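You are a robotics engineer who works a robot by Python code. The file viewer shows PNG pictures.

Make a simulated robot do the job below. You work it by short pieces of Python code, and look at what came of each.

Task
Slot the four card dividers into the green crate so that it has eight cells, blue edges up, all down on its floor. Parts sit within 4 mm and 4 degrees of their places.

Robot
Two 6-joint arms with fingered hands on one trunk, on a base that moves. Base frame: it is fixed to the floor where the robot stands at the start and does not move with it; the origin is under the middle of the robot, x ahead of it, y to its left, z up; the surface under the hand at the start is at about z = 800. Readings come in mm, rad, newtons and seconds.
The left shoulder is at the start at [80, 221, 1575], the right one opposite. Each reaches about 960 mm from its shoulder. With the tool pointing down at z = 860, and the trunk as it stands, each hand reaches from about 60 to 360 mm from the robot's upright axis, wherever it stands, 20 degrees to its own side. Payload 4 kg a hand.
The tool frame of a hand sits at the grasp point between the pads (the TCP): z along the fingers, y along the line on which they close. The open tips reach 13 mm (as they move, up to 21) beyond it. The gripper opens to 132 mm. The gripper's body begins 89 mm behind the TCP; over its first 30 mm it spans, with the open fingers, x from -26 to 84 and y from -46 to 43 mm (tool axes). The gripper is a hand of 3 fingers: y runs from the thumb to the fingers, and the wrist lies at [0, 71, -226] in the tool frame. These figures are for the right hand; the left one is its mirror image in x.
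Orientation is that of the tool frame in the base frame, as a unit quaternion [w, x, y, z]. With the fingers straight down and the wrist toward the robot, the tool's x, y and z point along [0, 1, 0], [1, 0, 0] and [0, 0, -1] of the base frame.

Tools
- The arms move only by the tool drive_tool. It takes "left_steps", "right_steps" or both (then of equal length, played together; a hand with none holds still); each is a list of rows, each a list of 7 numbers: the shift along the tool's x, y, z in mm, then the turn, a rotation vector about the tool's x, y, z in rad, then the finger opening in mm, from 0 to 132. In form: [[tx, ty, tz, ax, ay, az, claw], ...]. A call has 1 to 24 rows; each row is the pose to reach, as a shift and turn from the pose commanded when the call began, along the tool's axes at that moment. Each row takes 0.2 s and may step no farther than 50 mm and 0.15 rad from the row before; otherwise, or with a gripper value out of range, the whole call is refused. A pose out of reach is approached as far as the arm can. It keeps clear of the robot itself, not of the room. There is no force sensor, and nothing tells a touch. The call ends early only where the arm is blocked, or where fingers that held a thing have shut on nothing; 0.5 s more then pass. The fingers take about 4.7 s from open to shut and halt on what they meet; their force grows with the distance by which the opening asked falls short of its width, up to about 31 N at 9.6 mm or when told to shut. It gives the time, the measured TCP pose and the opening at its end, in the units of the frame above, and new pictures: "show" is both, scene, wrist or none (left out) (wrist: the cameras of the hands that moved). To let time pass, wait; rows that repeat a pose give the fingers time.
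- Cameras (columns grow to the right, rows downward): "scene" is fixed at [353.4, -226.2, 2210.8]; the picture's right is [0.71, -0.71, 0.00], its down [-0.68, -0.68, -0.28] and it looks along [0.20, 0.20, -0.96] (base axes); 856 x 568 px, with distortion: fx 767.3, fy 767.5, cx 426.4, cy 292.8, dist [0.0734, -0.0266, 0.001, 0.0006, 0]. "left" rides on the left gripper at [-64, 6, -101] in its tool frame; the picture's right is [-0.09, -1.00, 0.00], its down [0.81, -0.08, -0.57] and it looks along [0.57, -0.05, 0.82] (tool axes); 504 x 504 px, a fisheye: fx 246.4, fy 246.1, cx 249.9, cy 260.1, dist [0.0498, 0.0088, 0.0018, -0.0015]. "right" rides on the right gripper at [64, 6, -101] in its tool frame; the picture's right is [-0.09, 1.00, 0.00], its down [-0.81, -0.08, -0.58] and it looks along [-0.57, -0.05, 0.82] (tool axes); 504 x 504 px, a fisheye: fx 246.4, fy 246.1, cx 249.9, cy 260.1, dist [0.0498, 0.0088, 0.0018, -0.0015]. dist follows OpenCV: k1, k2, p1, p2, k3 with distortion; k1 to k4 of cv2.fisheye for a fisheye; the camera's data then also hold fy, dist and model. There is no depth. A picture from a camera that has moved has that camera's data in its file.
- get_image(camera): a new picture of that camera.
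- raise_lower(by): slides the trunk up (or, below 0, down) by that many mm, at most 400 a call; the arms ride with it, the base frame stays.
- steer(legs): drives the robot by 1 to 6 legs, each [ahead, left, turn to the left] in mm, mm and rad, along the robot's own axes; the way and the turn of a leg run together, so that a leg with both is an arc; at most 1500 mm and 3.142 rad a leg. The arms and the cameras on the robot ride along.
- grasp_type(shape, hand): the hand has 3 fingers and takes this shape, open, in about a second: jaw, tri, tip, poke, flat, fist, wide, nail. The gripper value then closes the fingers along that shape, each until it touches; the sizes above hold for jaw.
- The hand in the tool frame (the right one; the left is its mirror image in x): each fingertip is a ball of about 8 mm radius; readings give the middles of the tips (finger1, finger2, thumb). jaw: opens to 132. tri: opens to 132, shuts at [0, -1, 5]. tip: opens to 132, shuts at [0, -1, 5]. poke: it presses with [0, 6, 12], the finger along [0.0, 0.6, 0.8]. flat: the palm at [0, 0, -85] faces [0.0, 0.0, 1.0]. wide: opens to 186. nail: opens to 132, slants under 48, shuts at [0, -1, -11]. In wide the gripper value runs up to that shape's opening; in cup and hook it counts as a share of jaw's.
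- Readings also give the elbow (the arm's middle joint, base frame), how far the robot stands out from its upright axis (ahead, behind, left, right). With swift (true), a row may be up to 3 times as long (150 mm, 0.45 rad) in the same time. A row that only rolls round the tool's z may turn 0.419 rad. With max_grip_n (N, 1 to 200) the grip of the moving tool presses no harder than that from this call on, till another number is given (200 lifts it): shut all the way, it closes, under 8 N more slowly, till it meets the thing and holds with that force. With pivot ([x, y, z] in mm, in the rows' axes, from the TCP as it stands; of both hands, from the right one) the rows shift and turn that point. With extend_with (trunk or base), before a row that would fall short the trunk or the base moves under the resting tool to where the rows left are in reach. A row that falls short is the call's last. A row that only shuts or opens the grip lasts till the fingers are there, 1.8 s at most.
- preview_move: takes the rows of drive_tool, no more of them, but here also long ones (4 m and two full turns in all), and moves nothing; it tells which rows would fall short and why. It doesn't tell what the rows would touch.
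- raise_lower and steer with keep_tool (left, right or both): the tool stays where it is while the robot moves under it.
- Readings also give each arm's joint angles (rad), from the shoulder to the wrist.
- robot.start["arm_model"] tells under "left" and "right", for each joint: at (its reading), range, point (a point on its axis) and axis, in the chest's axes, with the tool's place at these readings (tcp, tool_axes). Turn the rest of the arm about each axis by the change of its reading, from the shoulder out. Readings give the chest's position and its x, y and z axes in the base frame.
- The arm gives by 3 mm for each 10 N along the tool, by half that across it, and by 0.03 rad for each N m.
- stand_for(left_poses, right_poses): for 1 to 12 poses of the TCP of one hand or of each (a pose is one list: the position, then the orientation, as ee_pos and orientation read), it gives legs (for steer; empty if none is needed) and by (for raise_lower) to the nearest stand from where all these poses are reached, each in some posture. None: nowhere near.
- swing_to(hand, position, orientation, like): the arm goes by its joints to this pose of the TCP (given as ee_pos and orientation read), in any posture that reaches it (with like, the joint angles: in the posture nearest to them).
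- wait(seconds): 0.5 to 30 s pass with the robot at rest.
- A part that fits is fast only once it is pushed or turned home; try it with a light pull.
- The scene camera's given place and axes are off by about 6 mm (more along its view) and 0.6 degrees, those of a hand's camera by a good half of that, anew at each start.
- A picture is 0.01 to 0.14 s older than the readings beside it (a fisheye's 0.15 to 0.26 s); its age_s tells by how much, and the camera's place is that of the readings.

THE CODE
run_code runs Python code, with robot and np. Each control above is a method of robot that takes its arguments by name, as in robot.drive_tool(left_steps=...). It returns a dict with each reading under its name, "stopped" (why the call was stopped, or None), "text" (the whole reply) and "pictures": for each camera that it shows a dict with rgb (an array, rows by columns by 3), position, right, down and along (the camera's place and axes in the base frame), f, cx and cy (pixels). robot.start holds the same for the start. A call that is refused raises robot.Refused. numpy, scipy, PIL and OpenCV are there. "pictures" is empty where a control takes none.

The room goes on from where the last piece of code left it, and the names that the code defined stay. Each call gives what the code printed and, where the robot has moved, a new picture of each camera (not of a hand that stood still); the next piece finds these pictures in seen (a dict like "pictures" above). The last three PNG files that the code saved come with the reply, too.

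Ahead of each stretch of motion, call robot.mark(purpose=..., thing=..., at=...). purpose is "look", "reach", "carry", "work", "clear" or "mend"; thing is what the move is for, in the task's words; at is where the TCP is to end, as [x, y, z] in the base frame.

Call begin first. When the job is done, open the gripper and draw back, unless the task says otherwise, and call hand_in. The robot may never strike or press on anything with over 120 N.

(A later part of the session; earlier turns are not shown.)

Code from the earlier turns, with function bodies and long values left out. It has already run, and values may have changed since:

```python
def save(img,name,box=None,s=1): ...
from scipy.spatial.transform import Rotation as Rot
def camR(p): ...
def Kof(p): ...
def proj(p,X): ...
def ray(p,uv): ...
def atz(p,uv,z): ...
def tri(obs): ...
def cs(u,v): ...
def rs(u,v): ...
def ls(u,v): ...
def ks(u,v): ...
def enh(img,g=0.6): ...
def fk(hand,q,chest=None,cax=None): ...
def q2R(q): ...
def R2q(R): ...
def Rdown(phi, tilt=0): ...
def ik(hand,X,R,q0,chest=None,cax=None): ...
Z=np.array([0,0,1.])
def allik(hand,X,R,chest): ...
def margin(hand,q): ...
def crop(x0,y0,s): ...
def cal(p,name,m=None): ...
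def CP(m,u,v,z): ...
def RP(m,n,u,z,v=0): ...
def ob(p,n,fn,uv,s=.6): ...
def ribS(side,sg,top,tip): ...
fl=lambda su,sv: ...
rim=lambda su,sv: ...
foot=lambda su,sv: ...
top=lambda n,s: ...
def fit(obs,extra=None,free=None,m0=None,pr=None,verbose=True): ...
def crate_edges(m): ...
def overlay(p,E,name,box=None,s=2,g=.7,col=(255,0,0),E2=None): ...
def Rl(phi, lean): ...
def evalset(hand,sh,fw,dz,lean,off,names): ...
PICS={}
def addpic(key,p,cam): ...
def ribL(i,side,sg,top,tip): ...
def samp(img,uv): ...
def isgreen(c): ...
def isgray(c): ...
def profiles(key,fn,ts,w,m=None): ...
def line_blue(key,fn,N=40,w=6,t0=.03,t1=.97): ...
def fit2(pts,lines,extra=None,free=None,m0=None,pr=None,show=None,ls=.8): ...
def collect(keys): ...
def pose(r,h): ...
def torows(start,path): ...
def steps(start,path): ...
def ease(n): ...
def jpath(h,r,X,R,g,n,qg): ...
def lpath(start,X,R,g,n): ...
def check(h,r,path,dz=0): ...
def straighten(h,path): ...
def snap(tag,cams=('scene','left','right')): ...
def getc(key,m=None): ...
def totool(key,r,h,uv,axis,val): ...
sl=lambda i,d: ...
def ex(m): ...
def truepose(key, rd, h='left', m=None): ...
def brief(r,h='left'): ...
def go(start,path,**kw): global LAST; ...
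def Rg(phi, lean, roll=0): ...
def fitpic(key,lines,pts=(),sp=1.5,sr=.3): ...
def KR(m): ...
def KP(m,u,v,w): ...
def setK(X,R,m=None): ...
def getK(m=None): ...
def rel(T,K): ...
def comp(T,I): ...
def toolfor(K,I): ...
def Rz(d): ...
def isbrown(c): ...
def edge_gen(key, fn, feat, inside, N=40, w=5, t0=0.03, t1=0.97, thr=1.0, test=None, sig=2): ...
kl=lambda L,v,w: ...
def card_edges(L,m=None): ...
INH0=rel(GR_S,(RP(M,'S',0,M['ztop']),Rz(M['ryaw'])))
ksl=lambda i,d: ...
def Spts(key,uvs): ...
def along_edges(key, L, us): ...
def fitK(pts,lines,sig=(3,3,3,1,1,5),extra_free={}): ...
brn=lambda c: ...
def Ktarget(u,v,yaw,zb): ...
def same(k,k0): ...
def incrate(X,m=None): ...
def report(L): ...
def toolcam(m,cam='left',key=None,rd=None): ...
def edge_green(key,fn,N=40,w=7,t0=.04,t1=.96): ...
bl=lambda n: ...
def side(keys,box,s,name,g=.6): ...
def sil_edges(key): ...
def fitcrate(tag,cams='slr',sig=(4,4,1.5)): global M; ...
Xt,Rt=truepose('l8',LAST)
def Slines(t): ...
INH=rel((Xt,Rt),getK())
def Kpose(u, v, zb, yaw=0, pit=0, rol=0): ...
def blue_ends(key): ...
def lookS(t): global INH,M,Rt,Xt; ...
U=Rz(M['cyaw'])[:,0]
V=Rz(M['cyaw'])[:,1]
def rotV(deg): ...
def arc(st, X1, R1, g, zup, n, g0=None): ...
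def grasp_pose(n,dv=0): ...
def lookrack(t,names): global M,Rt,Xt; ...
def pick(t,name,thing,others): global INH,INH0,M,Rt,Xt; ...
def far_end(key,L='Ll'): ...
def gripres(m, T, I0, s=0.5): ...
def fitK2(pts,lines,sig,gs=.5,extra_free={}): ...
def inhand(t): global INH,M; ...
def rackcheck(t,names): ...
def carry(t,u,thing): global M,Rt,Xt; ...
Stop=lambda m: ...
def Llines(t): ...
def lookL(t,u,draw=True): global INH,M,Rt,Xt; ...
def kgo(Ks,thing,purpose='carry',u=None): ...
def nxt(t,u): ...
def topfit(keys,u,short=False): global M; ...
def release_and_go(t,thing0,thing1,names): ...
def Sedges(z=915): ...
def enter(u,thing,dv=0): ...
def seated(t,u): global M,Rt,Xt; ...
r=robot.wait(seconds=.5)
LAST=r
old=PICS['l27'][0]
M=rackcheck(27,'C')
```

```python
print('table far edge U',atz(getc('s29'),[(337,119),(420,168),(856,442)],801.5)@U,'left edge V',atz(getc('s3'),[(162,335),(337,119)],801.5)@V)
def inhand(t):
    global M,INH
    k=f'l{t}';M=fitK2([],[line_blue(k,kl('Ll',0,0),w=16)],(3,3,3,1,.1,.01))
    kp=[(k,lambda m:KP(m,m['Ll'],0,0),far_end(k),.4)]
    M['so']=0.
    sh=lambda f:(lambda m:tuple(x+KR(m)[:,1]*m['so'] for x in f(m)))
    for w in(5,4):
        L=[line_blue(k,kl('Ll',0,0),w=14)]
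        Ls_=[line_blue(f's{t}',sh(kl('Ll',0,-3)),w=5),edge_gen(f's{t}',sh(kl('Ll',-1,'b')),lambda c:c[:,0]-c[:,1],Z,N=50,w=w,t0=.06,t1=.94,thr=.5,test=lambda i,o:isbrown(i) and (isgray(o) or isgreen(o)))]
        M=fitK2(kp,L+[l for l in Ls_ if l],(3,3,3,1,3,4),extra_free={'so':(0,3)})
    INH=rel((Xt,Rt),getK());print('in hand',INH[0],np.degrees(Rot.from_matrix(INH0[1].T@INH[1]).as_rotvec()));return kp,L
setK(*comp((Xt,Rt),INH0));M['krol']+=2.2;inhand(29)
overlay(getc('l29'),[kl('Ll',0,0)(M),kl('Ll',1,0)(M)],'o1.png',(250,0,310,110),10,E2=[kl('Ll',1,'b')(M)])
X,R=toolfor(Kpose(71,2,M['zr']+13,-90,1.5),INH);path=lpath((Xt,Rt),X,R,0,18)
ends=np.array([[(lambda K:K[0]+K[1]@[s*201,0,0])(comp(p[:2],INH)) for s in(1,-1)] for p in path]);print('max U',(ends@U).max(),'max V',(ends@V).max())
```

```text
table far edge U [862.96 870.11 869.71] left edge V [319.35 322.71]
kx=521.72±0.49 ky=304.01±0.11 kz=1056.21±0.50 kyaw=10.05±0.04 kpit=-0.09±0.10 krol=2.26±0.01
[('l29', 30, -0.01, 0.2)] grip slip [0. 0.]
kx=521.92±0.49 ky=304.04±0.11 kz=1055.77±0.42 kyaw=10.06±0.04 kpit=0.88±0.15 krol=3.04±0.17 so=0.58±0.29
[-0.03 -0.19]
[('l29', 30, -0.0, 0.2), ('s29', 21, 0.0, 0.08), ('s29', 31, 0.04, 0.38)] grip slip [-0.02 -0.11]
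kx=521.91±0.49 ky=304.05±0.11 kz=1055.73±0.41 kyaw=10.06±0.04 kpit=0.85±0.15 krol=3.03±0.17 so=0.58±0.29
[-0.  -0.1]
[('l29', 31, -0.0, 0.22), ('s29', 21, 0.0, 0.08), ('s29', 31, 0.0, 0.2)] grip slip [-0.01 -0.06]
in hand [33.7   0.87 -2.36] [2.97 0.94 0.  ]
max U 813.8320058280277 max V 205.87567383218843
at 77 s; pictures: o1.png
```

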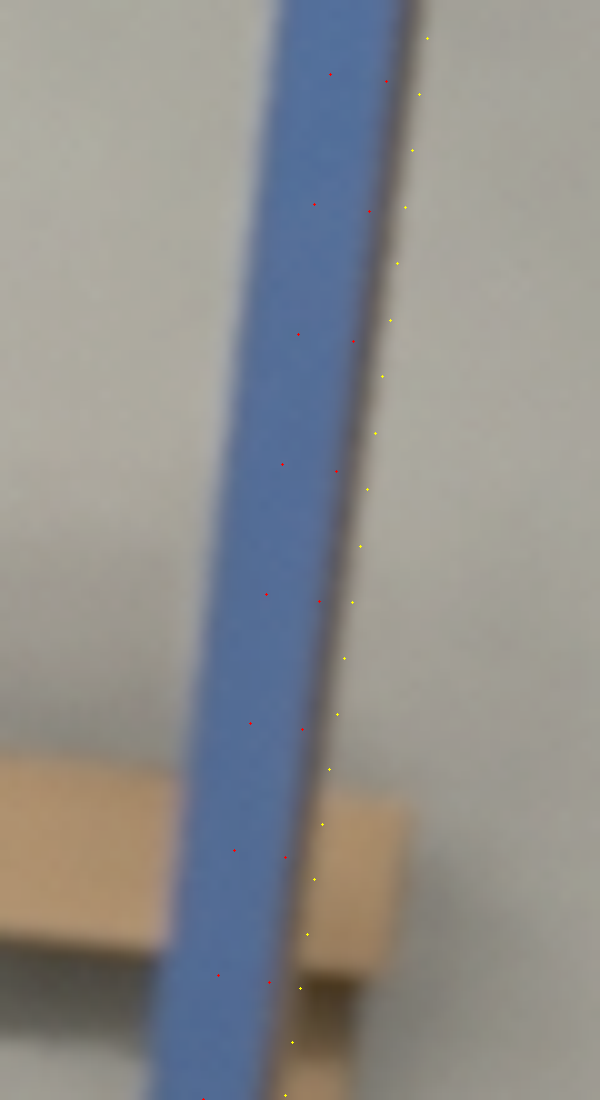

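```python
snap0=snap
def snap(tag,cams=('scene','left','right')):
    global LAST
    LAST=robot.wait(seconds=.5);snap0(tag,cams)
carry(29,70.5,'third long card divider');lookL(30,72)
```

```text
l29_tx=-0.00±0.60 l29_ty=0.01±0.53 l29_tz=-0.00±0.59 l29_rx=-0.00±0.08 l29_ry=-0.00±0.10 l29_rz=-0.01±0.08
[(25, 0.0, 0.1)]
[ 489.01  298.6  1050.23]
kx=521.72±0.49 ky=304.01±0.11 kz=1056.22±0.50 kyaw=10.05±0.04 kpit=-0.09±0.10 krol=3.57±0.01
[('l29', 30, -0.01, 0.2)] grip slip [0. 0.]
kx=521.91±0.49 ky=304.04±0.11 kz=1055.77±0.42 kyaw=10.06±0.04 kpit=0.87±0.15 krol=3.01±0.17 so=0.58±0.29
[-0.02 -0.15]
[('l29', 30, -0.01, 0.2), ('s29', 21, 0.0, 0.08), ('s29', 32, 0.02, 0.45)] grip slip [-0.01 -0.09]
kx=521.91±0.49 ky=304.05±0.11 kz=1055.74±0.41 kyaw=10.06±0.04 kpit=0.85±0.15 krol=3.03±0.17 so=0.58±0.29
[-0.  -0.1]
[('l29', 31, -0.0, 0.21), ('s29', 21, 0.0, 0.08), ('s29', 31, 0.0, 0.19)] grip slip [-0.01 -0.06]
in hand [33.7   0.87 -2.36] [2.96 0.94 0.  ]
lowest corner [942.26 941.83 941.35 940.86 940.37 939.91 939.52 939.2  938.98 938.86 938.85 938.94 939.11 939.35 938.64 937.11 935.03 932.48]
left 0.26j6 0.27j6 0.29j6 0.30j6 0.32j6 0.35j6 0.37j6 0.41j6 0.44j6 0.48j6 0.52j6 0.53j7 0.48j7 0.43j7 0.38j7 0.34j7 0.30j7 0.26j7
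every row is in reach
left fingertips at the last pose, as now bent (base frame): [[776.0, -76.0, 1038.0], [779.0, -100.0, 1039.0], [791.0, -85.0, 104
t 82.3 stopped None pos [784.2, -84.9, 1041.7] q [0.069, 0.765, -0.64, -0.006] open 1.9 tips [[-11.7, 5.3, 3.2], [11.7, 5.3, 4.7], [0.1, -6.5, 1.7]] j [-0.171, 0.782, 0.0, 0.946, -0.14, -1.152, -2.744] chest [32.9, -187.4, 1499.6]
err [-1.45 -0.72 -1.15] [ 0.09 -0.08  0.01]
cx=721.44±0.17 cy=-128.02±0.15 cyaw=9.65±0.07
cx=721.40±0.17 cy=-128.03±0.15 cyaw=9.64±0.07
[('s30', 3, 0.33, 0.08), ('s30', 19, 0.15, 0.09), ('s30', 35, -0.0, 0.19), ('s30', 18, -0.14, 0.07), ('l30', 4, -0.12, 0.13), ('l30', 27, 0.01, 0.22), ('l30', 12, 0.05, 0.38), ('r30', 10, -0.08, 0.06), ('r30', 37, -0.01, 0.13)]
l30_tx=-1.21±0.92 l30_ty=0.54±0.56 l30_tz=-0.51±0.44 l30_rx=-0.04±0.09 l30_ry=-0.09±0.13 l30_rz=0.08±0.09
[(4, -0.18, 0.13), (27, -0.0, 0.23), (12, 0.18, 0.36), (27, -0.02, 0.2)]
tcp [ 783.63  -85.3  1043.06] [  68.5    31.71 1043.06]
kx=789.07±0.10 ky=-118.23±0.49 kz=1048.20±0.50 kyaw=-80.60±0.04 kpit=1.43±0.10 krol=-0.00±0.01
[('l30', 33, -0.0, 0.17)] grip slip [-0. -0.]
kx=789.08±0.10 ky=-118.31±0.49 kz=1048.41±0.46 kyaw=-80.61±0.04 kpit=1.47±0.15 krol=0.27±0.15 so=-1.01±0.29
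[-0.05 -0.54]
[('l30', 33, 0.01, 0.18), ('s30', 26, -0.0, 0.1), ('s30', 35, 0.0, 0.1)] grip slip [-0.06 -0.23]
kx=789.09±0.10 ky=-118.31±0.49 kz=1048.41±0.46 kyaw=-80.61±0.04 kpit=1.47±0.15 krol=0.27±0.15 so=-1.01±0.29
[-0.04 -0.52]
[('l30', 33, 0.01, 0.18), ('s30', 26, -0.0, 0.1), ('s30', 35, 0.0, 0.11)] grip slip [-0.06 -0.24]
in hand [33.78  0.81 -2.52] [3.23 0.98 0.02]
kx=789.19±0.09 ky=-119.56±0.41 kz=1046.29±0.19 kyaw=-80.63±0.04 kpit=1.43±0.09 krol=0.22±0.12
[ 0.21 -3.7 ]
[('l30', 33, 0.04, 0.19), ('r30', 37, 0.04, 0.21), ('r30', 26, -0.11, 0.36), ('r30', 6, 0.0, 0.11), ('s30', 26, -0.07, 0.1), ('s30', 28, -0.01, 0.09)] grip slip [-1.37  1.87]
kx=789.18±0.09 ky=-119.49±0.38 kz=1046.29±0.19 kyaw=-80.63±0.04 kpit=1.44±0.09 krol=0.22±0.12
[ 0.21 -3.78]
[('l30', 33, 0.04, 0.19), ('r30', 36, 0.03, 0.15), ('r30', 26, -0.11, 0.37), ('r30', 7, -0.01, 0.09), ('s30', 26, -0.06, 0.1), ('s30', 28, -0.01, 0.1)] grip slip [-1.3   1.87]
in-hand change [ 1.07 -0.19  2.05] [0.22 0.01 0.01]
-1 top [  69.18  197.23 1051.32] bottom [ 69.61 200.   941.04]
0 top [  68.25   -2.93 1046.29] bottom [ 68.68  -0.16 936.01]
1 top [  67.33 -203.09 1041.26] bottom [  67.76 -200.32  930.98]
at 83 s; pictures: scene, left, o1.png, o2.png, o3.png
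```

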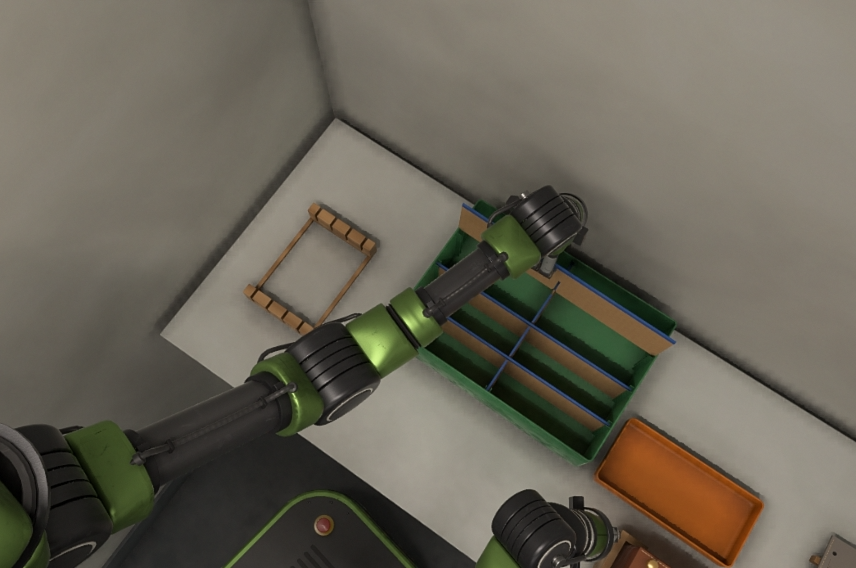

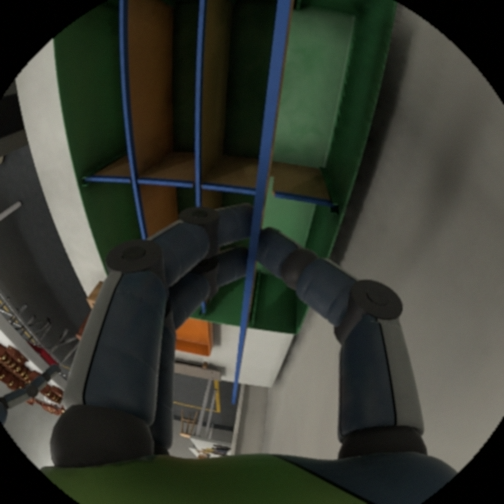

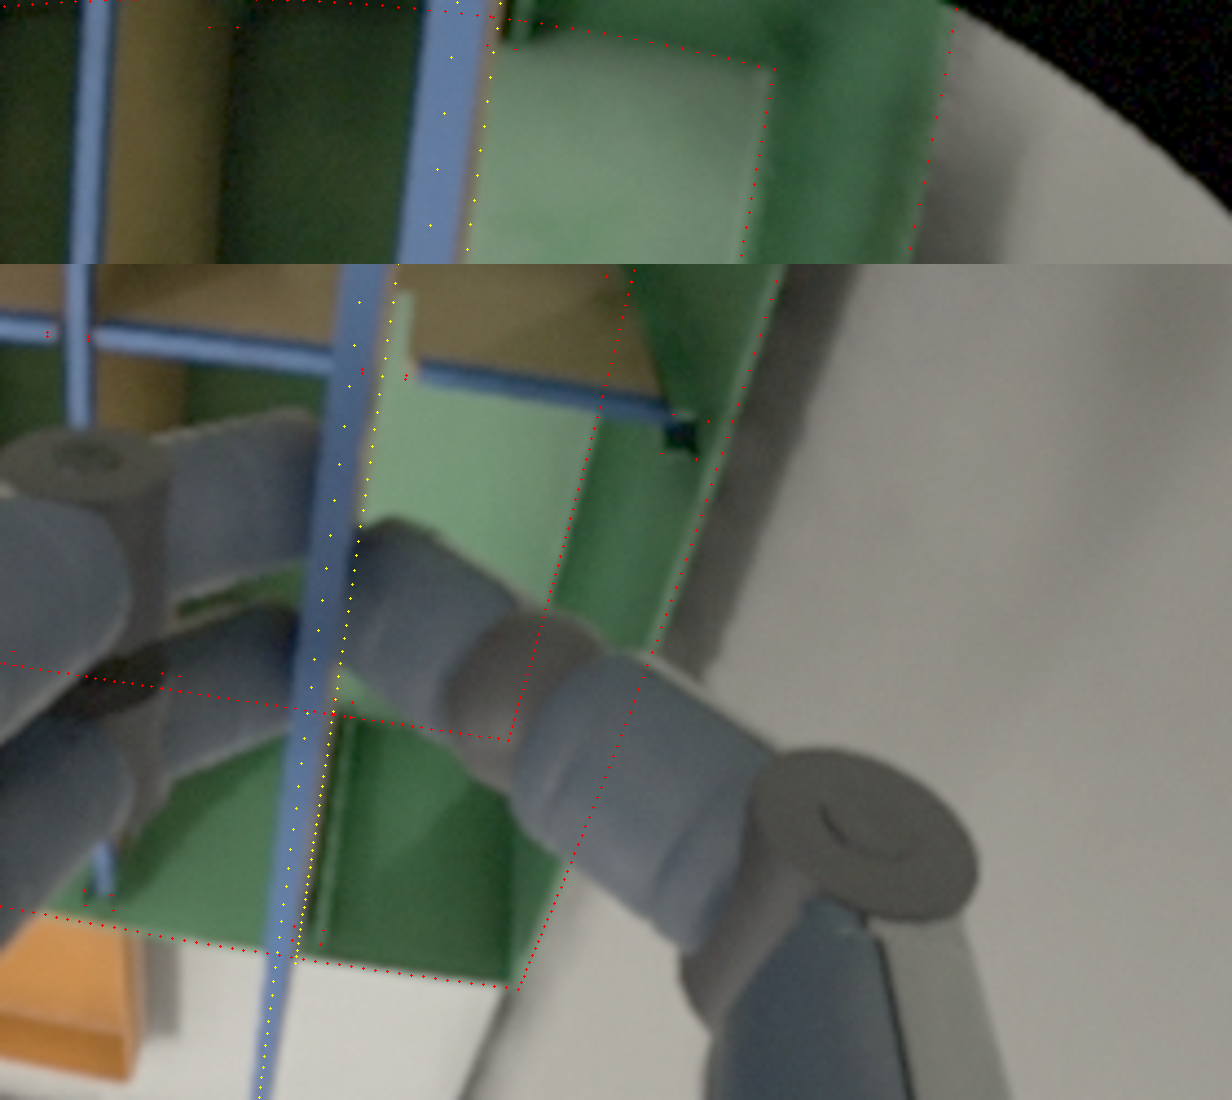

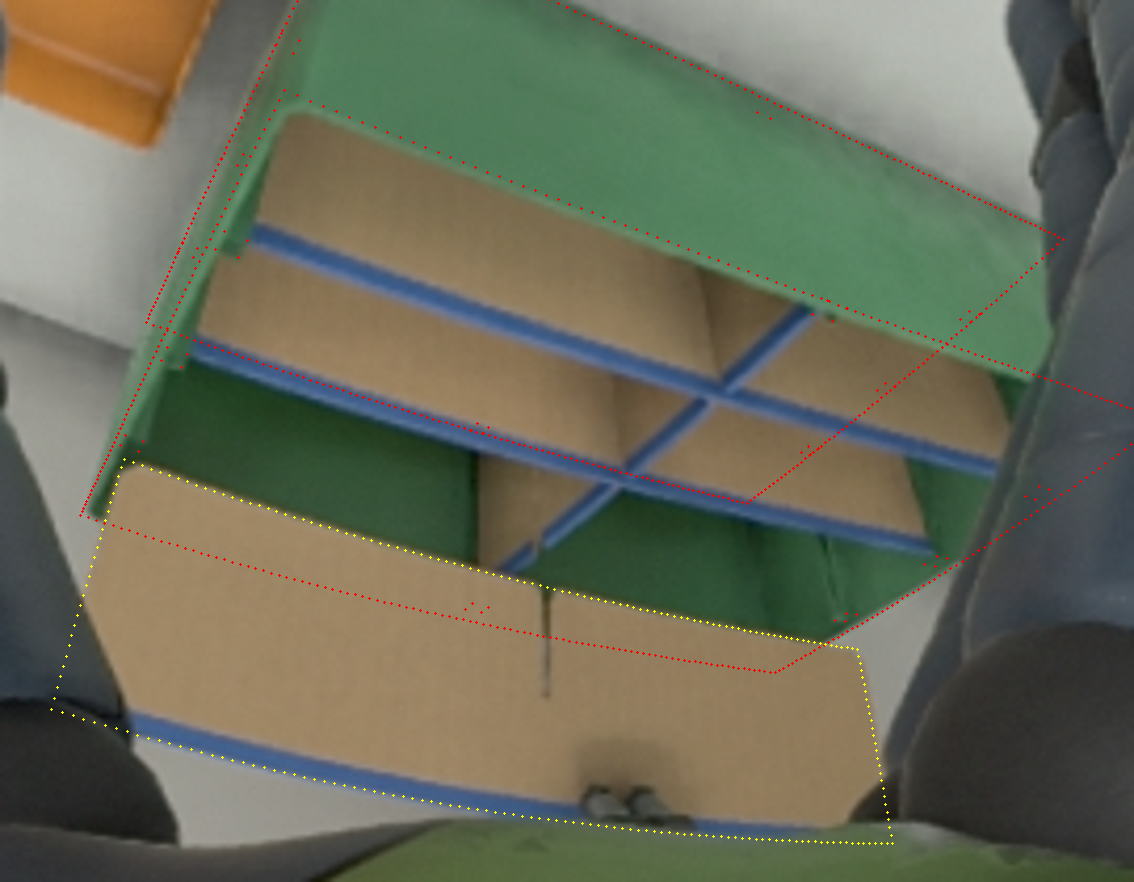

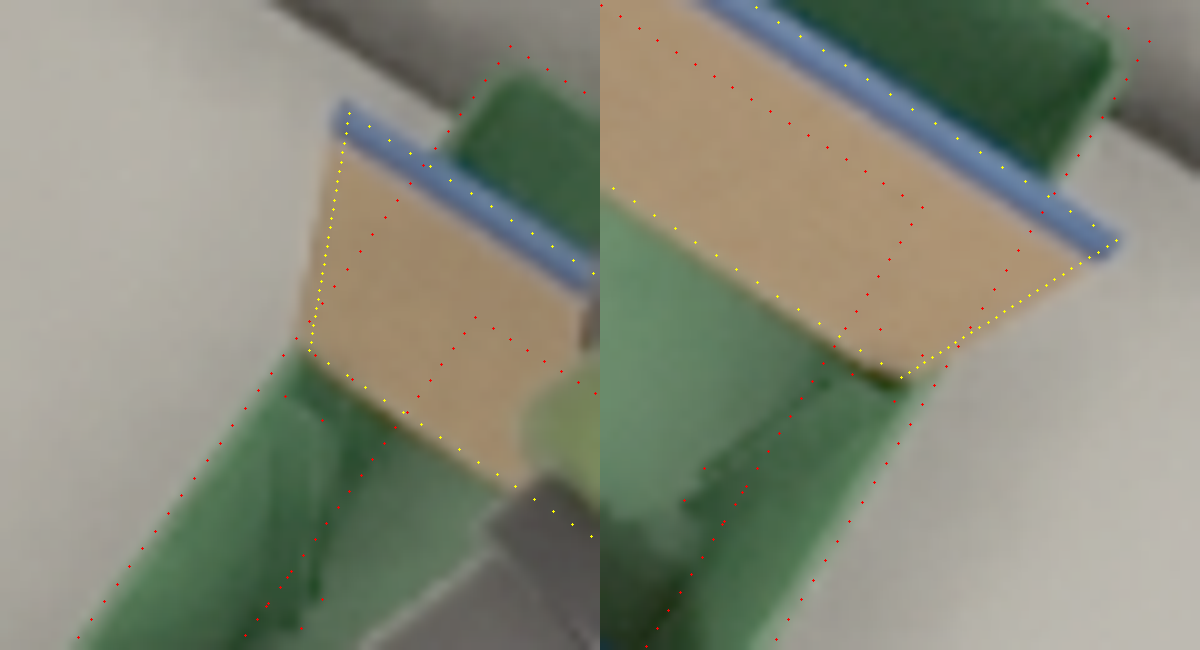

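```python
u=72.3;M['su']=.3
kgo([Kpose(u,2.3,zb,-90,p) for zb,p in((936.5,1.7),(934,2),(928,2.1),(922.5,2.1))],'third long card divider',u=u);nxt(31,u)
```

```text
left 0.26j7 0.26j7 0.26j7 0.27j7
t 84.3 stopped None pos [788.0, -83.3, 1028.8] q [0.07, 0.765, -0.64, -0.01] open 1.7 tips [[-11.7, 5.3, 3.2], [11.6, 5.2, 3.8], [0.1, -6.5, 1.7]] j [-0.169, 0.803, 0.0, 0.867, -0.147, -1.105, -2.74] chest [33.0, -187.4, 1499.6]
err [ 0.76  0.15 -1.12] [-0.08  0.22  0.16]
cx=721.42±0.17 cy=-128.00±0.16 cyaw=9.61±0.07
cx=721.42±0.17 cy=-128.00±0.16 cyaw=9.60±0.07
[('s31', 19, 0.3, 0.81), ('s31', 36, 0.0, 0.27), ('s31', 17, -0.16, 0.09), ('l31', 6, -0.1, 0.11), ('l31', 29, 0.01, 0.22), ('l31', 14, 0.07, 0.3), ('r31', 10, -0.01, 0.06), ('r31', 37, -0.01, 0.18)]
l31_tx=-1.01±0.73 l31_ty=0.96±0.57 l31_tz=0.11±0.37 l31_rx=-0.06±0.10 l31_ry=-0.04±0.11 l31_rz=0.03±0.08
[(6, -0.18, 0.1), (29, 0.02, 0.23), (14, 0.12, 0.28), (25, 0.0, 0.1)]
tcp [ 787.25  -83.64 1029.41] [  72.3    32.75 1029.41]
kx=792.94±0.11 ky=-116.60±0.49 kz=1034.28±0.50 kyaw=-80.46±0.04 kpit=1.80±0.10 krol=-0.09±0.01
[('l31', 32, -0.01, 0.19)] grip slip [-0.03  0.04]
kx=792.94±0.11 ky=-116.61±0.49 kz=1034.62±0.45 kyaw=-80.46±0.03 kpit=1.66±0.15 krol=-0.15±0.15 so=-1.48±0.29
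[-0.03 -0.52]
[('l31', 32, 0.01, 0.18), ('s31', 27, -0.0, 0.11), ('s31', 36, 0.0, 0.08)] grip slip [-0.06 -0.22]
kx=792.94±0.11 ky=-116.62±0.49 kz=1034.64±0.46 kyaw=-80.47±0.04 kpit=1.66±0.15 krol=-0.14±0.15 so=-1.48±0.29
[-0.03 -0.53]
[('l31', 32, 0.01, 0.18), ('s31', 27, -0.0, 0.11), ('s31', 36, 0.0, 0.08)] grip slip [-0.06 -0.24]
in hand [33.76  0.6  -2.63] [3.13 0.81 0.19]
kx=793.09±0.08 ky=-118.28±0.34 kz=1033.04±0.18 kyaw=-80.49±0.04 kpit=1.83±0.08 krol=-0.52±0.12
[ 0.14 -3.76]
[('l31', 32, 0.11, 0.18), ('r31', 36, 0.06, 0.22), ('r31', 30, 0.06, 0.11), ('r31', 10, 0.02, 0.19), ('s31', 27, -0.4, 0.09), ('s31', 28, -0.02, 0.06)] grip slip [-1.75  1.21]
kx=793.10±0.08 ky=-118.34±0.34 kz=1033.02±0.17 kyaw=-80.49±0.04 kpit=1.81±0.08 krol=-0.52±0.12
[ 0.1 -3.7]
[('l31', 32, 0.11, 0.19), ('r31', 36, 0.04, 0.13), ('r31', 31, 0.05, 0.1), ('r31', 10, 0.01, 0.19), ('s31', 26, -0.4, 0.08), ('s31', 28, -0.01, 0.08)] grip slip [-1.81  1.24]
in-hand change [ 0.58 -0.13 -0.58] [-0.44  0.01  0.16]
-1 top [  72.62  197.69 1039.36] bottom [ 71.62 201.18 929.1 ]
0 top [  72.29   -2.43 1033.02] bottom [ 71.29   1.06 922.76]
1 top [  71.95 -202.55 1026.68] bottom [  70.95 -199.06  916.42]
at 85 s; pictures: scene, left, o1.png, o2.png, o3.png
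```

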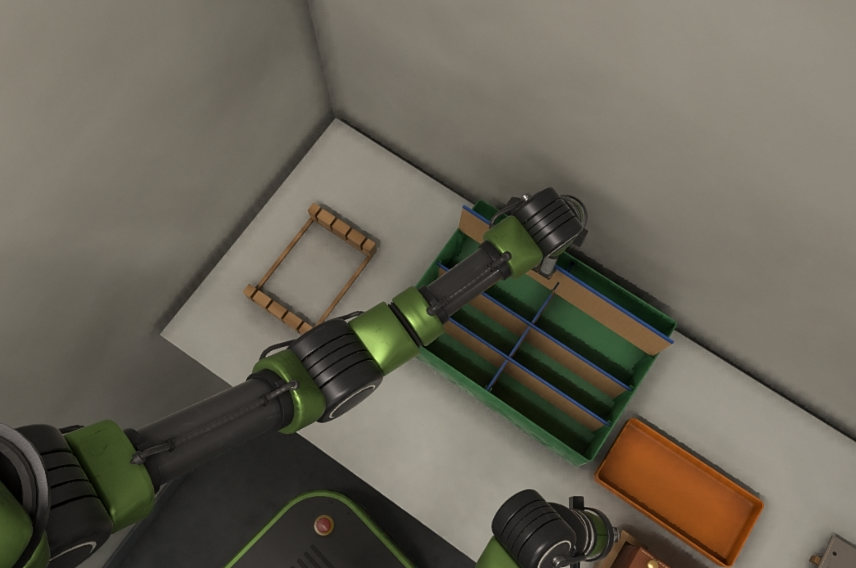

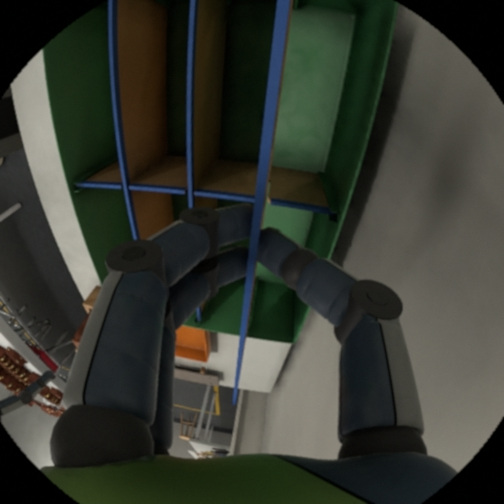

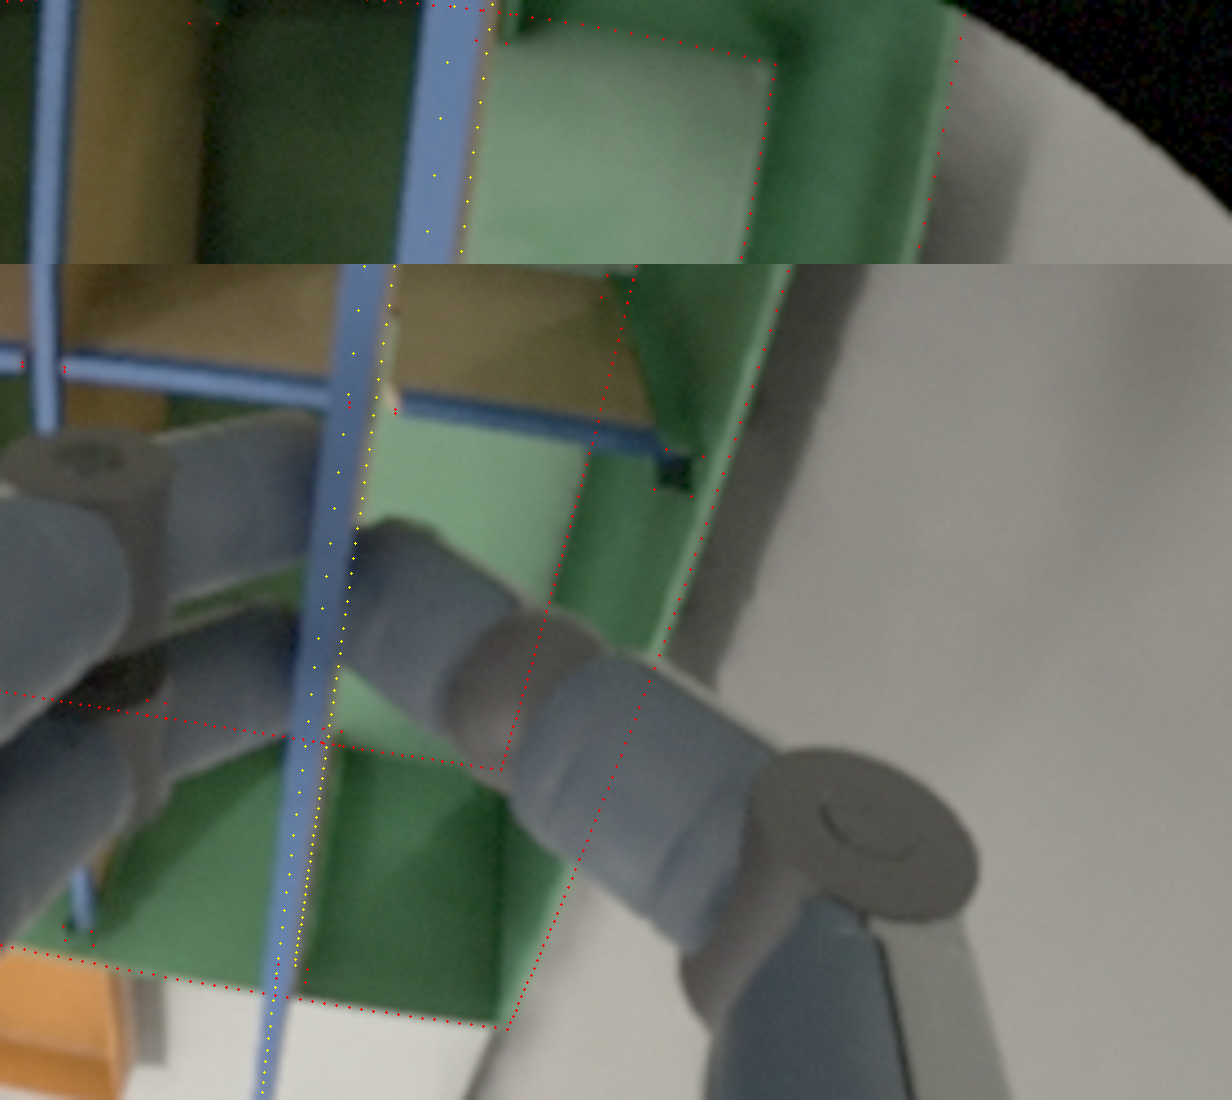

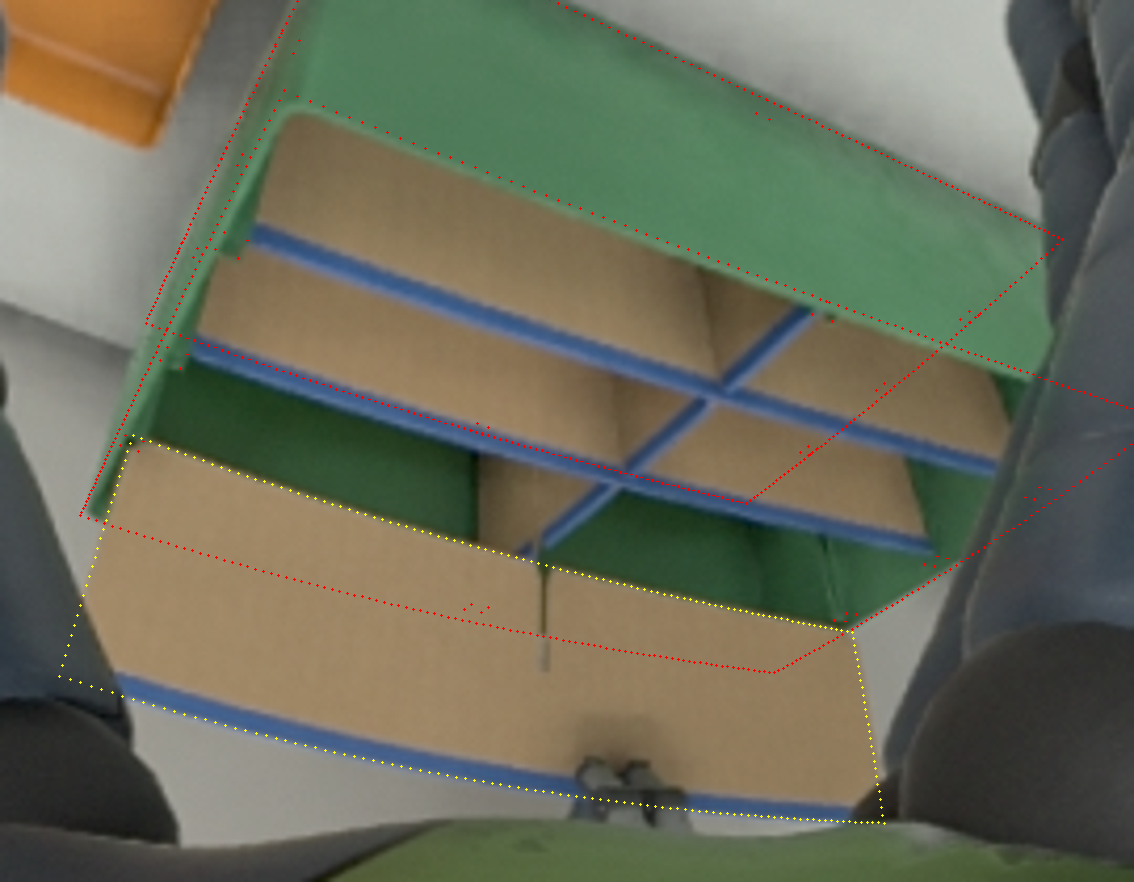

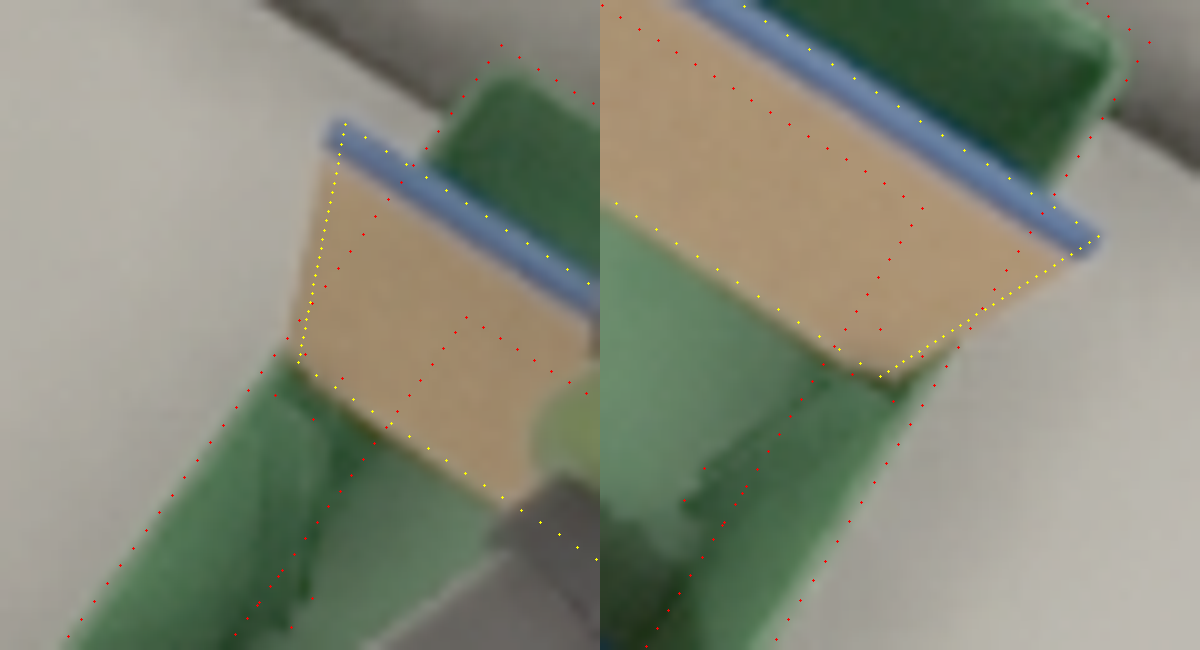

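```python
u=71.9
enter(u,'third long card divider',0);nxt(32,u)
```

```text
left 0.27j7 0.27j7 0.27j7 0.27j7 0.26j7 0.26j7 0.26j7
t 86.6 stopped None pos [788.4, -82.2, 1000.0] q [0.075, 0.766, -0.638, 0.002] open 1.7 tips [[-11.7, 5.3, 3.2], [11.6, 5.2, 3.8], [-0.2, -6.7, 2.5]] j [-0.161, 0.789, 0.0, 0.806, -0.133, -1.012, -2.726] chest [33.1, -187.3, 1499.6]
err [ 1.82 -0.07 -0.6 ] [-0.01 -0.43 -0.46]
cx=721.44±0.16 cy=-128.02±0.15 cyaw=9.62±0.07
cx=721.45±0.17 cy=-128.02±0.15 cyaw=9.63±0.07
[('s32', 19, 0.13, 0.12), ('s32', 36, -0.02, 0.22), ('s32', 17, -0.12, 0.06), ('l32', 10, 0.01, 0.13), ('l32', 27, -0.0, 0.16), ('l32', 12, 0.0, 0.28), ('r32', 9, 0.01, 0.1), ('r32', 37, 0.0, 0.15)]
l32_tx=0.13±0.53 l32_ty=-0.36±0.45 l32_tz=-0.34±0.33 l32_rx=0.02±0.08 l32_ry=0.00±0.09 l32_rz=0.05±0.08
[(10, 0.01, 0.13), (27, -0.0, 0.16), (12, 0.05, 0.27), (20, -0.1, 0.47)]
tcp [ 786.83  -82.01 1000.16] [  72.16   34.43 1000.16]
kx=792.60±0.11 ky=-114.85±0.49 kz=1005.81±0.50 kyaw=-80.27±0.04 kpit=0.46±0.10 krol=0.01±0.01
[('l32', 33, -0.0, 0.23)] grip slip [-0.04  0.03]
kx=792.60±0.11 ky=-114.84±0.49 kz=1006.16±0.46 kyaw=-80.29±0.04 kpit=0.31±0.16 krol=0.13±0.15 so=-1.26±0.29
[-0.09 -0.54]
[('l32', 33, 0.01, 0.2), ('s32', 26, 0.0, 0.11), ('s32', 35, 0.0, 0.11)] grip slip [-0.06 -0.23]
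kx=792.60±0.11 ky=-114.83±0.49 kz=1006.16±0.46 kyaw=-80.29±0.04 kpit=0.30±0.16 krol=0.14±0.15 so=-1.26±0.29
[-0.1 -0.5]
[('l32', 33, 0.01, 0.2), ('s32', 26, 0.0, 0.11), ('s32', 35, 0.0, 0.12)] grip slip [-0.06 -0.22]
in hand [33.75  0.71 -2.61] [ 2.88  0.8  -0.07]
kx=792.83±0.08 ky=-116.71±0.29 kz=1004.82±0.18 kyaw=-80.31±0.04 kpit=0.36±0.08 krol=-0.27±0.12
[-0.06 -2.51]
[('l32', 33, 0.09, 0.21), ('r32', 27, -0.07, 0.08), ('r32', 34, 0.1, 0.09), ('r32', 15, 0.01, 0.2), ('s32', 26, -0.36, 0.09), ('s32', 28, 0.04, 0.09)] grip slip [-1.95  1.08]
kx=792.83±0.08 ky=-116.76±0.30 kz=1004.82±0.19 kyaw=-80.31±0.04 kpit=0.36±0.08 krol=-0.27±0.12
[-0.08 -2.49]
[('l32', 33, 0.09, 0.21), ('r32', 26, -0.05, 0.08), ('r32', 34, 0.09, 0.11), ('r32', 14, 0.0, 0.22), ('s32', 26, -0.36, 0.07), ('s32', 28, 0.03, 0.06)] grip slip [-1.99  1.07]
in-hand change [ 0.19  0.12 -0.2 ] [-0.27 -0.1  -0.26]
-1 top [  72.04  199.39 1006.08] bottom [ 71.52 200.08 895.76]
0 top [  72.26   -0.83 1004.82] bottom [ 71.75  -0.14 894.51]
1 top [  72.49 -201.05 1003.56] bottom [  71.98 -200.36  893.25]
at 87 s; pictures: scene, left, o1.png, o2.png, o3.png
```

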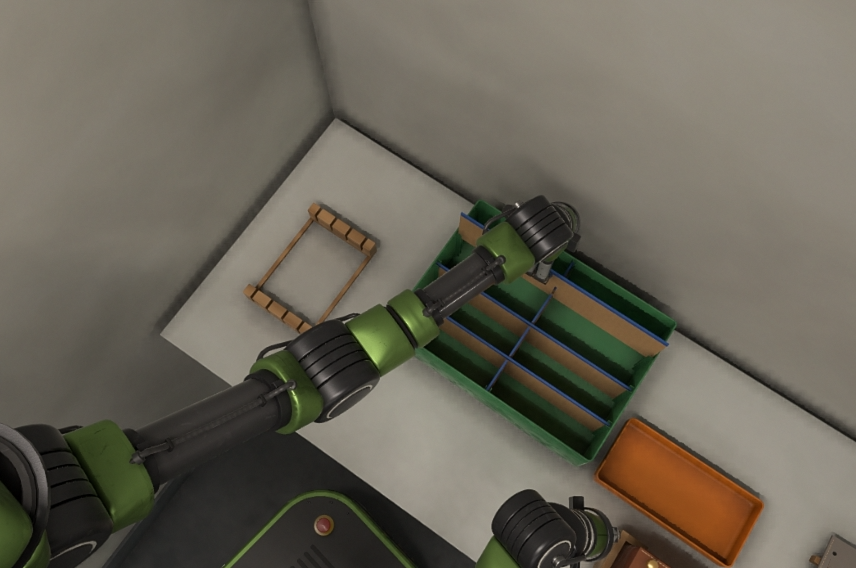

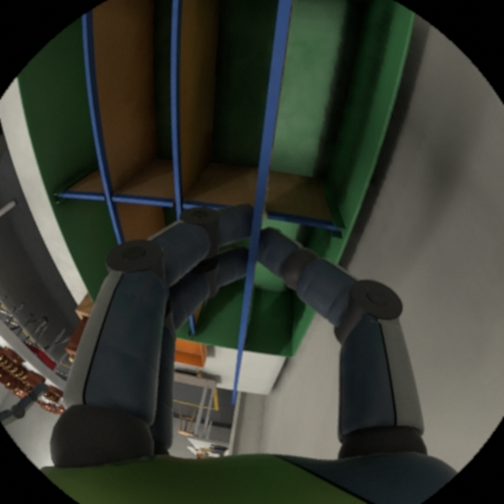

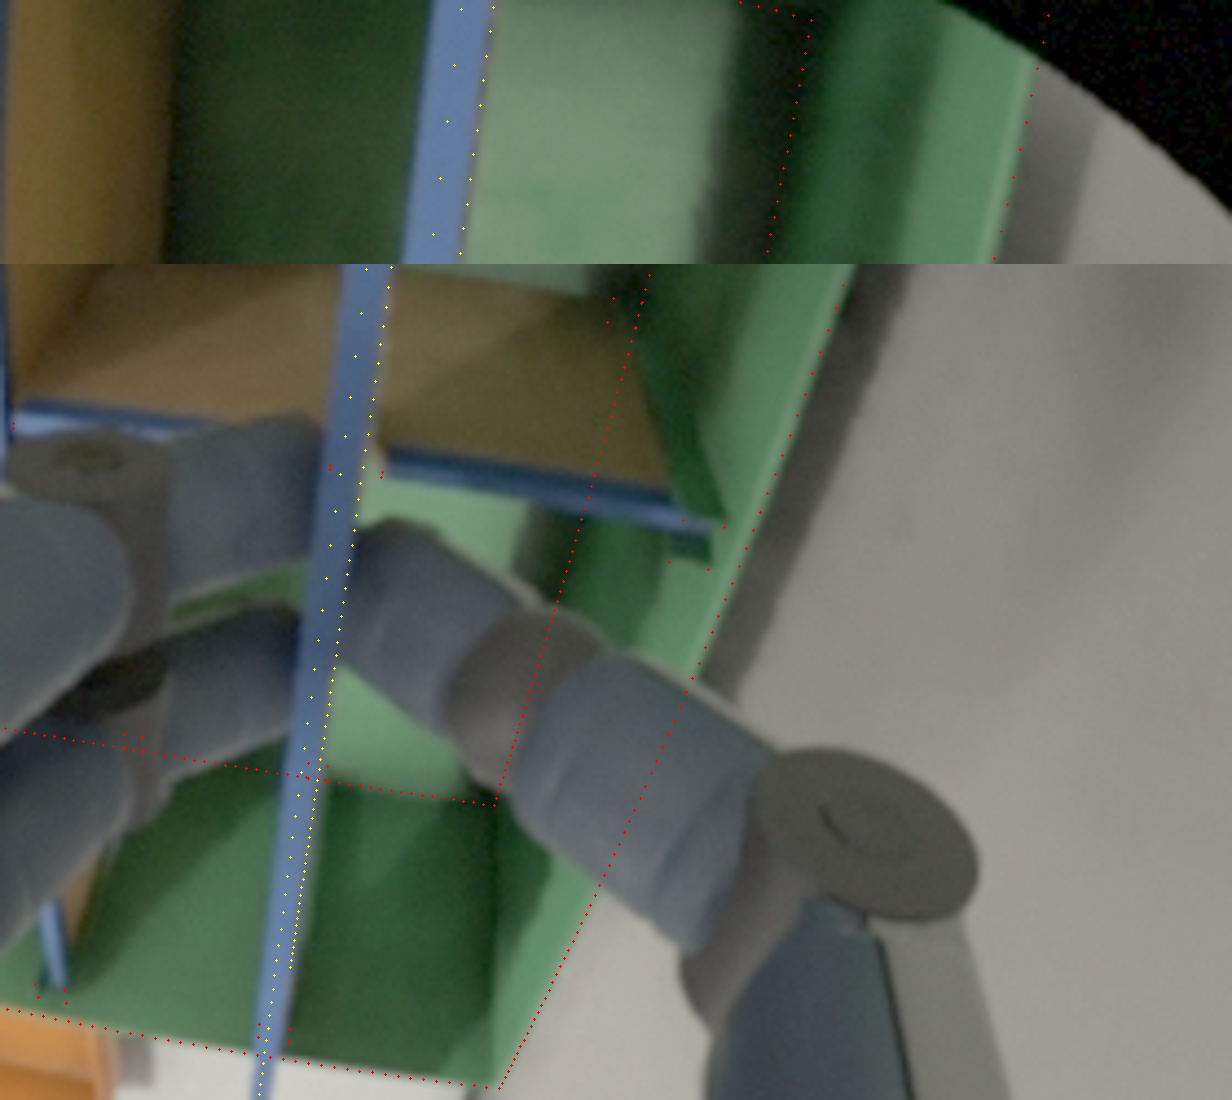

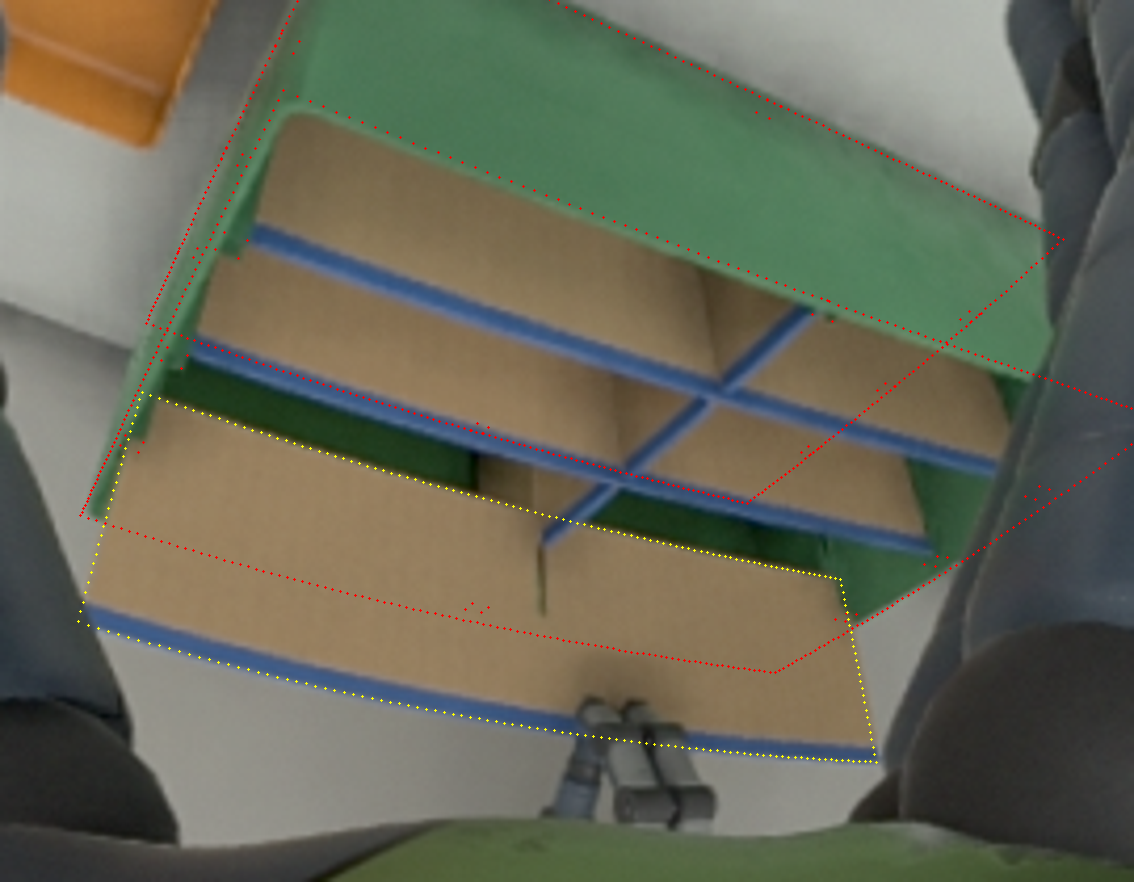

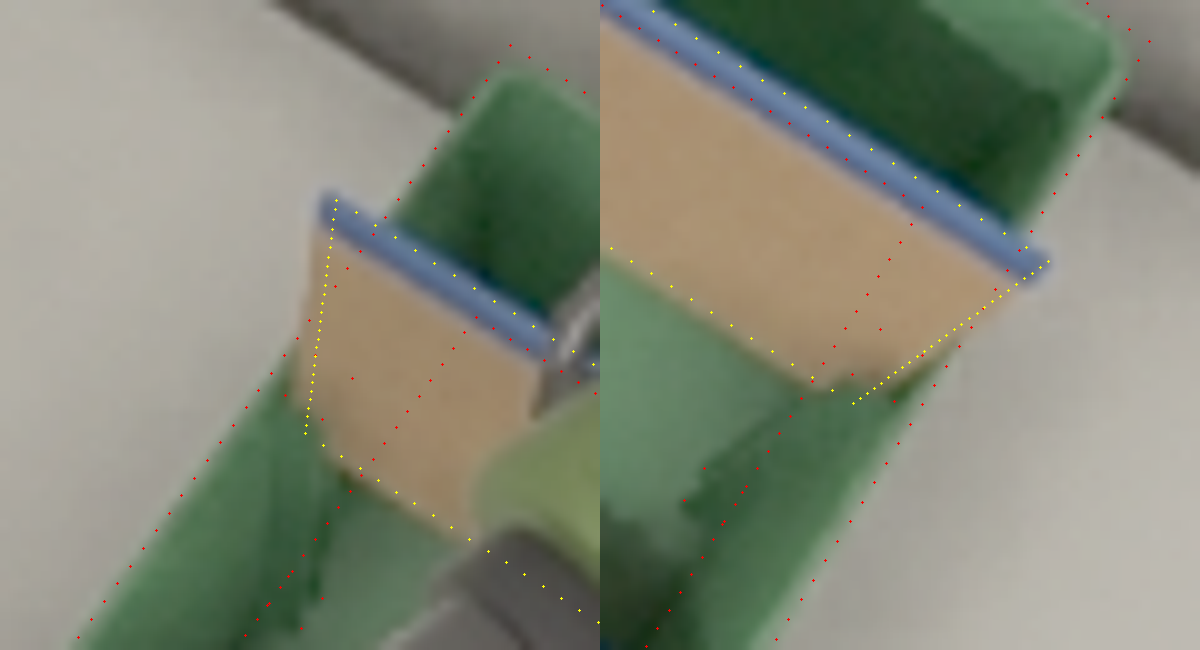

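```python
u=71.7
full=[(*toolfor(Kpose(u,-.4,zb,-90,0),INH),0) for zb in(888,878,867,857,846,833,821,812,806,803)]
check('left',LAST,full);tx=robot.preview_move(left_steps=torows((Xt,Rt),full))['text'];print(tx[:400])
qe,e=ik('left',*full[-1][:2],LAST['left_joint angles'],LAST['chest position'],LAST['chest axes']);print(qe,e)
if tx.startswith('every') and e<1 and qe[3]>.25:
    kgo([Kpose(u,-.4,zb,-90,0) for zb in(888,878,867,857,846,833,821,812,806,803)],'third long card divider',u=u);snap(33);same('r33','r32');seated(33,72)
else:
    kgo([Kpose(u,-.4,zb,-90,0) for zb in(888,878,867,857,848)],'third long card divider',u=u);snap(33);same('r33','r32');lookL(33,u,draw=False)
    overlay(getc('r33'),crate_edges(M),'o2.png',(130,250,400,460),4.2,E2=card_edges('Ll'))
```

```text
left 0.27j7 0.28j7 0.29j7 0.29j7 0.30j7 0.32j7 X2 X6 X8 X10
left hand would fall short: row 8, 9, 10 (row 8: the arm is stretched; short by 7.0 mm and 0.0 rad; the last pose is in reach with the trunk moved by -150.0 mm; with extend_with the robot looks for a place from which the rows are in reach)
left fingertips at the last pose, as now bent (base frame): [[778.0, -72.0, 904.0], [783.0, -96.0, 907.0], [793.0, -81.0, 905.0]]
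[-0.15  0.95  0.    0.21 -0.19 -0.56 -2.63] 9.673227398332793
left 0.27j7 0.28j7 0.29j7 0.29j7 0.30j7
t 88.5 stopped None pos [785.7, -83.3, 953.1] q [0.074, 0.766, -0.639, 0.005] open 1.7 tips [[-11.7, 5.3, 3.2], [11.6, 5.2, 3.8], [-0.2, -6.7, 2.5]] j [-0.159, 0.824, 0.0, 0.602, -0.145, -0.838, -2.7] chest [33.0, -187.4, 1499.6]
err [-0.57 -1.6  -0.33] [-0.01 -0.18 -0.09]
cx=721.57±0.17 cy=-127.91±0.15 cyaw=9.59±0.07
cx=721.53±0.17 cy=-127.89±0.15 cyaw=9.59±0.07
[('s33', 26, 0.45, 1.08), ('s33', 36, -0.08, 0.53), ('s33', 19, -0.22, 0.08), ('l33', 22, -0.01, 0.14), ('l33', 13, -0.0, 0.25), ('r33', 9, 0.01, 0.12), ('r33', 37, 0.0, 0.2)]
l33_tx=-0.80±0.60 l33_ty=-0.16±0.31 l33_tz=0.42±0.71 l33_rx=0.06±0.09 l33_ry=-0.09±0.13 l33_rz=0.01±0.08
[(22, -0.03, 0.15), (13, -0.02, 0.25), (17, 0.0, 0.25)]
tcp [785.97 -80.85 953.62] [ 71.37  35.66 953.62]
kx=791.77±0.11 ky=-113.64±0.49 kz=959.49±0.50 kyaw=-80.24±0.04 kpit=0.11±0.10 krol=-0.07±0.01
[('l33', 33, -0.0, 0.19)] grip slip [-0.05  0.03]
kx=791.77±0.11 ky=-113.64±0.50 kz=959.84±0.48 kyaw=-80.26±0.04 kpit=0.01±0.17 krol=0.26±0.16 so=-0.83±0.29
[-0.07 -0.61]
[('l33', 33, 0.01, 0.18), ('s33', 26, 0.0, 0.12), ('s33', 34, 0.0, 0.1)] grip slip [-0.07 -0.26]
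kx=791.77±0.11 ky=-113.64±0.49 kz=959.84±0.48 kyaw=-80.26±0.04 kpit=0.01±0.17 krol=0.26±0.16 so=-0.84±0.29
[-0.07 -0.58]
[('l33', 33, 0.01, 0.18), ('s33', 26, 0.0, 0.12), ('s33', 34, 0.0, 0.11)] grip slip [-0.07 -0.27]
in hand [33.76  0.66 -2.69] [ 2.8   0.76 -0.05]
kx=791.28±0.17 ky=-111.13±0.91 kz=958.86±0.22 kyaw=-80.27±0.04 kpit=0.10±0.11 krol=0.00±0.13
[ 0.29 -4.58]
[('l33', 33, 0.07, 0.18), ('r33', 34, 0.01, 0.1), ('r33', 13, 0.64, 1.99), ('s33', 26, -0.21, 0.09), ('s33', 26, 0.01, 0.08)] grip slip [2.51 0.66]
kx=791.26±0.15 ky=-111.02±0.81 kz=958.82±0.22 kyaw=-80.27±0.04 kpit=0.08±0.10 krol=0.03±0.13
[ 0.3  -4.56]
[('l33', 33, 0.07, 0.18), ('r33', 34, 0.01, 0.09), ('r33', 13, 0.71, 1.96), ('s33', 25, -0.21, 0.09), ('s33', 28, 0.01, 0.1)] grip slip [2.61 0.72]
in-hand change [-4.55 -0.06 -0.87] [ 0.1  -0.03  0.03]
-1 top [ 71.06 205.25 959.1 ] bottom [ 71.12 205.4  848.78]
0 top [ 71.56   5.03 958.82] bottom [ 71.63   5.18 848.51]
1 top [  72.07 -195.19  958.55] bottom [  72.13 -195.04  848.23]
at 89 s; pictures: scene, left, o2.png
```

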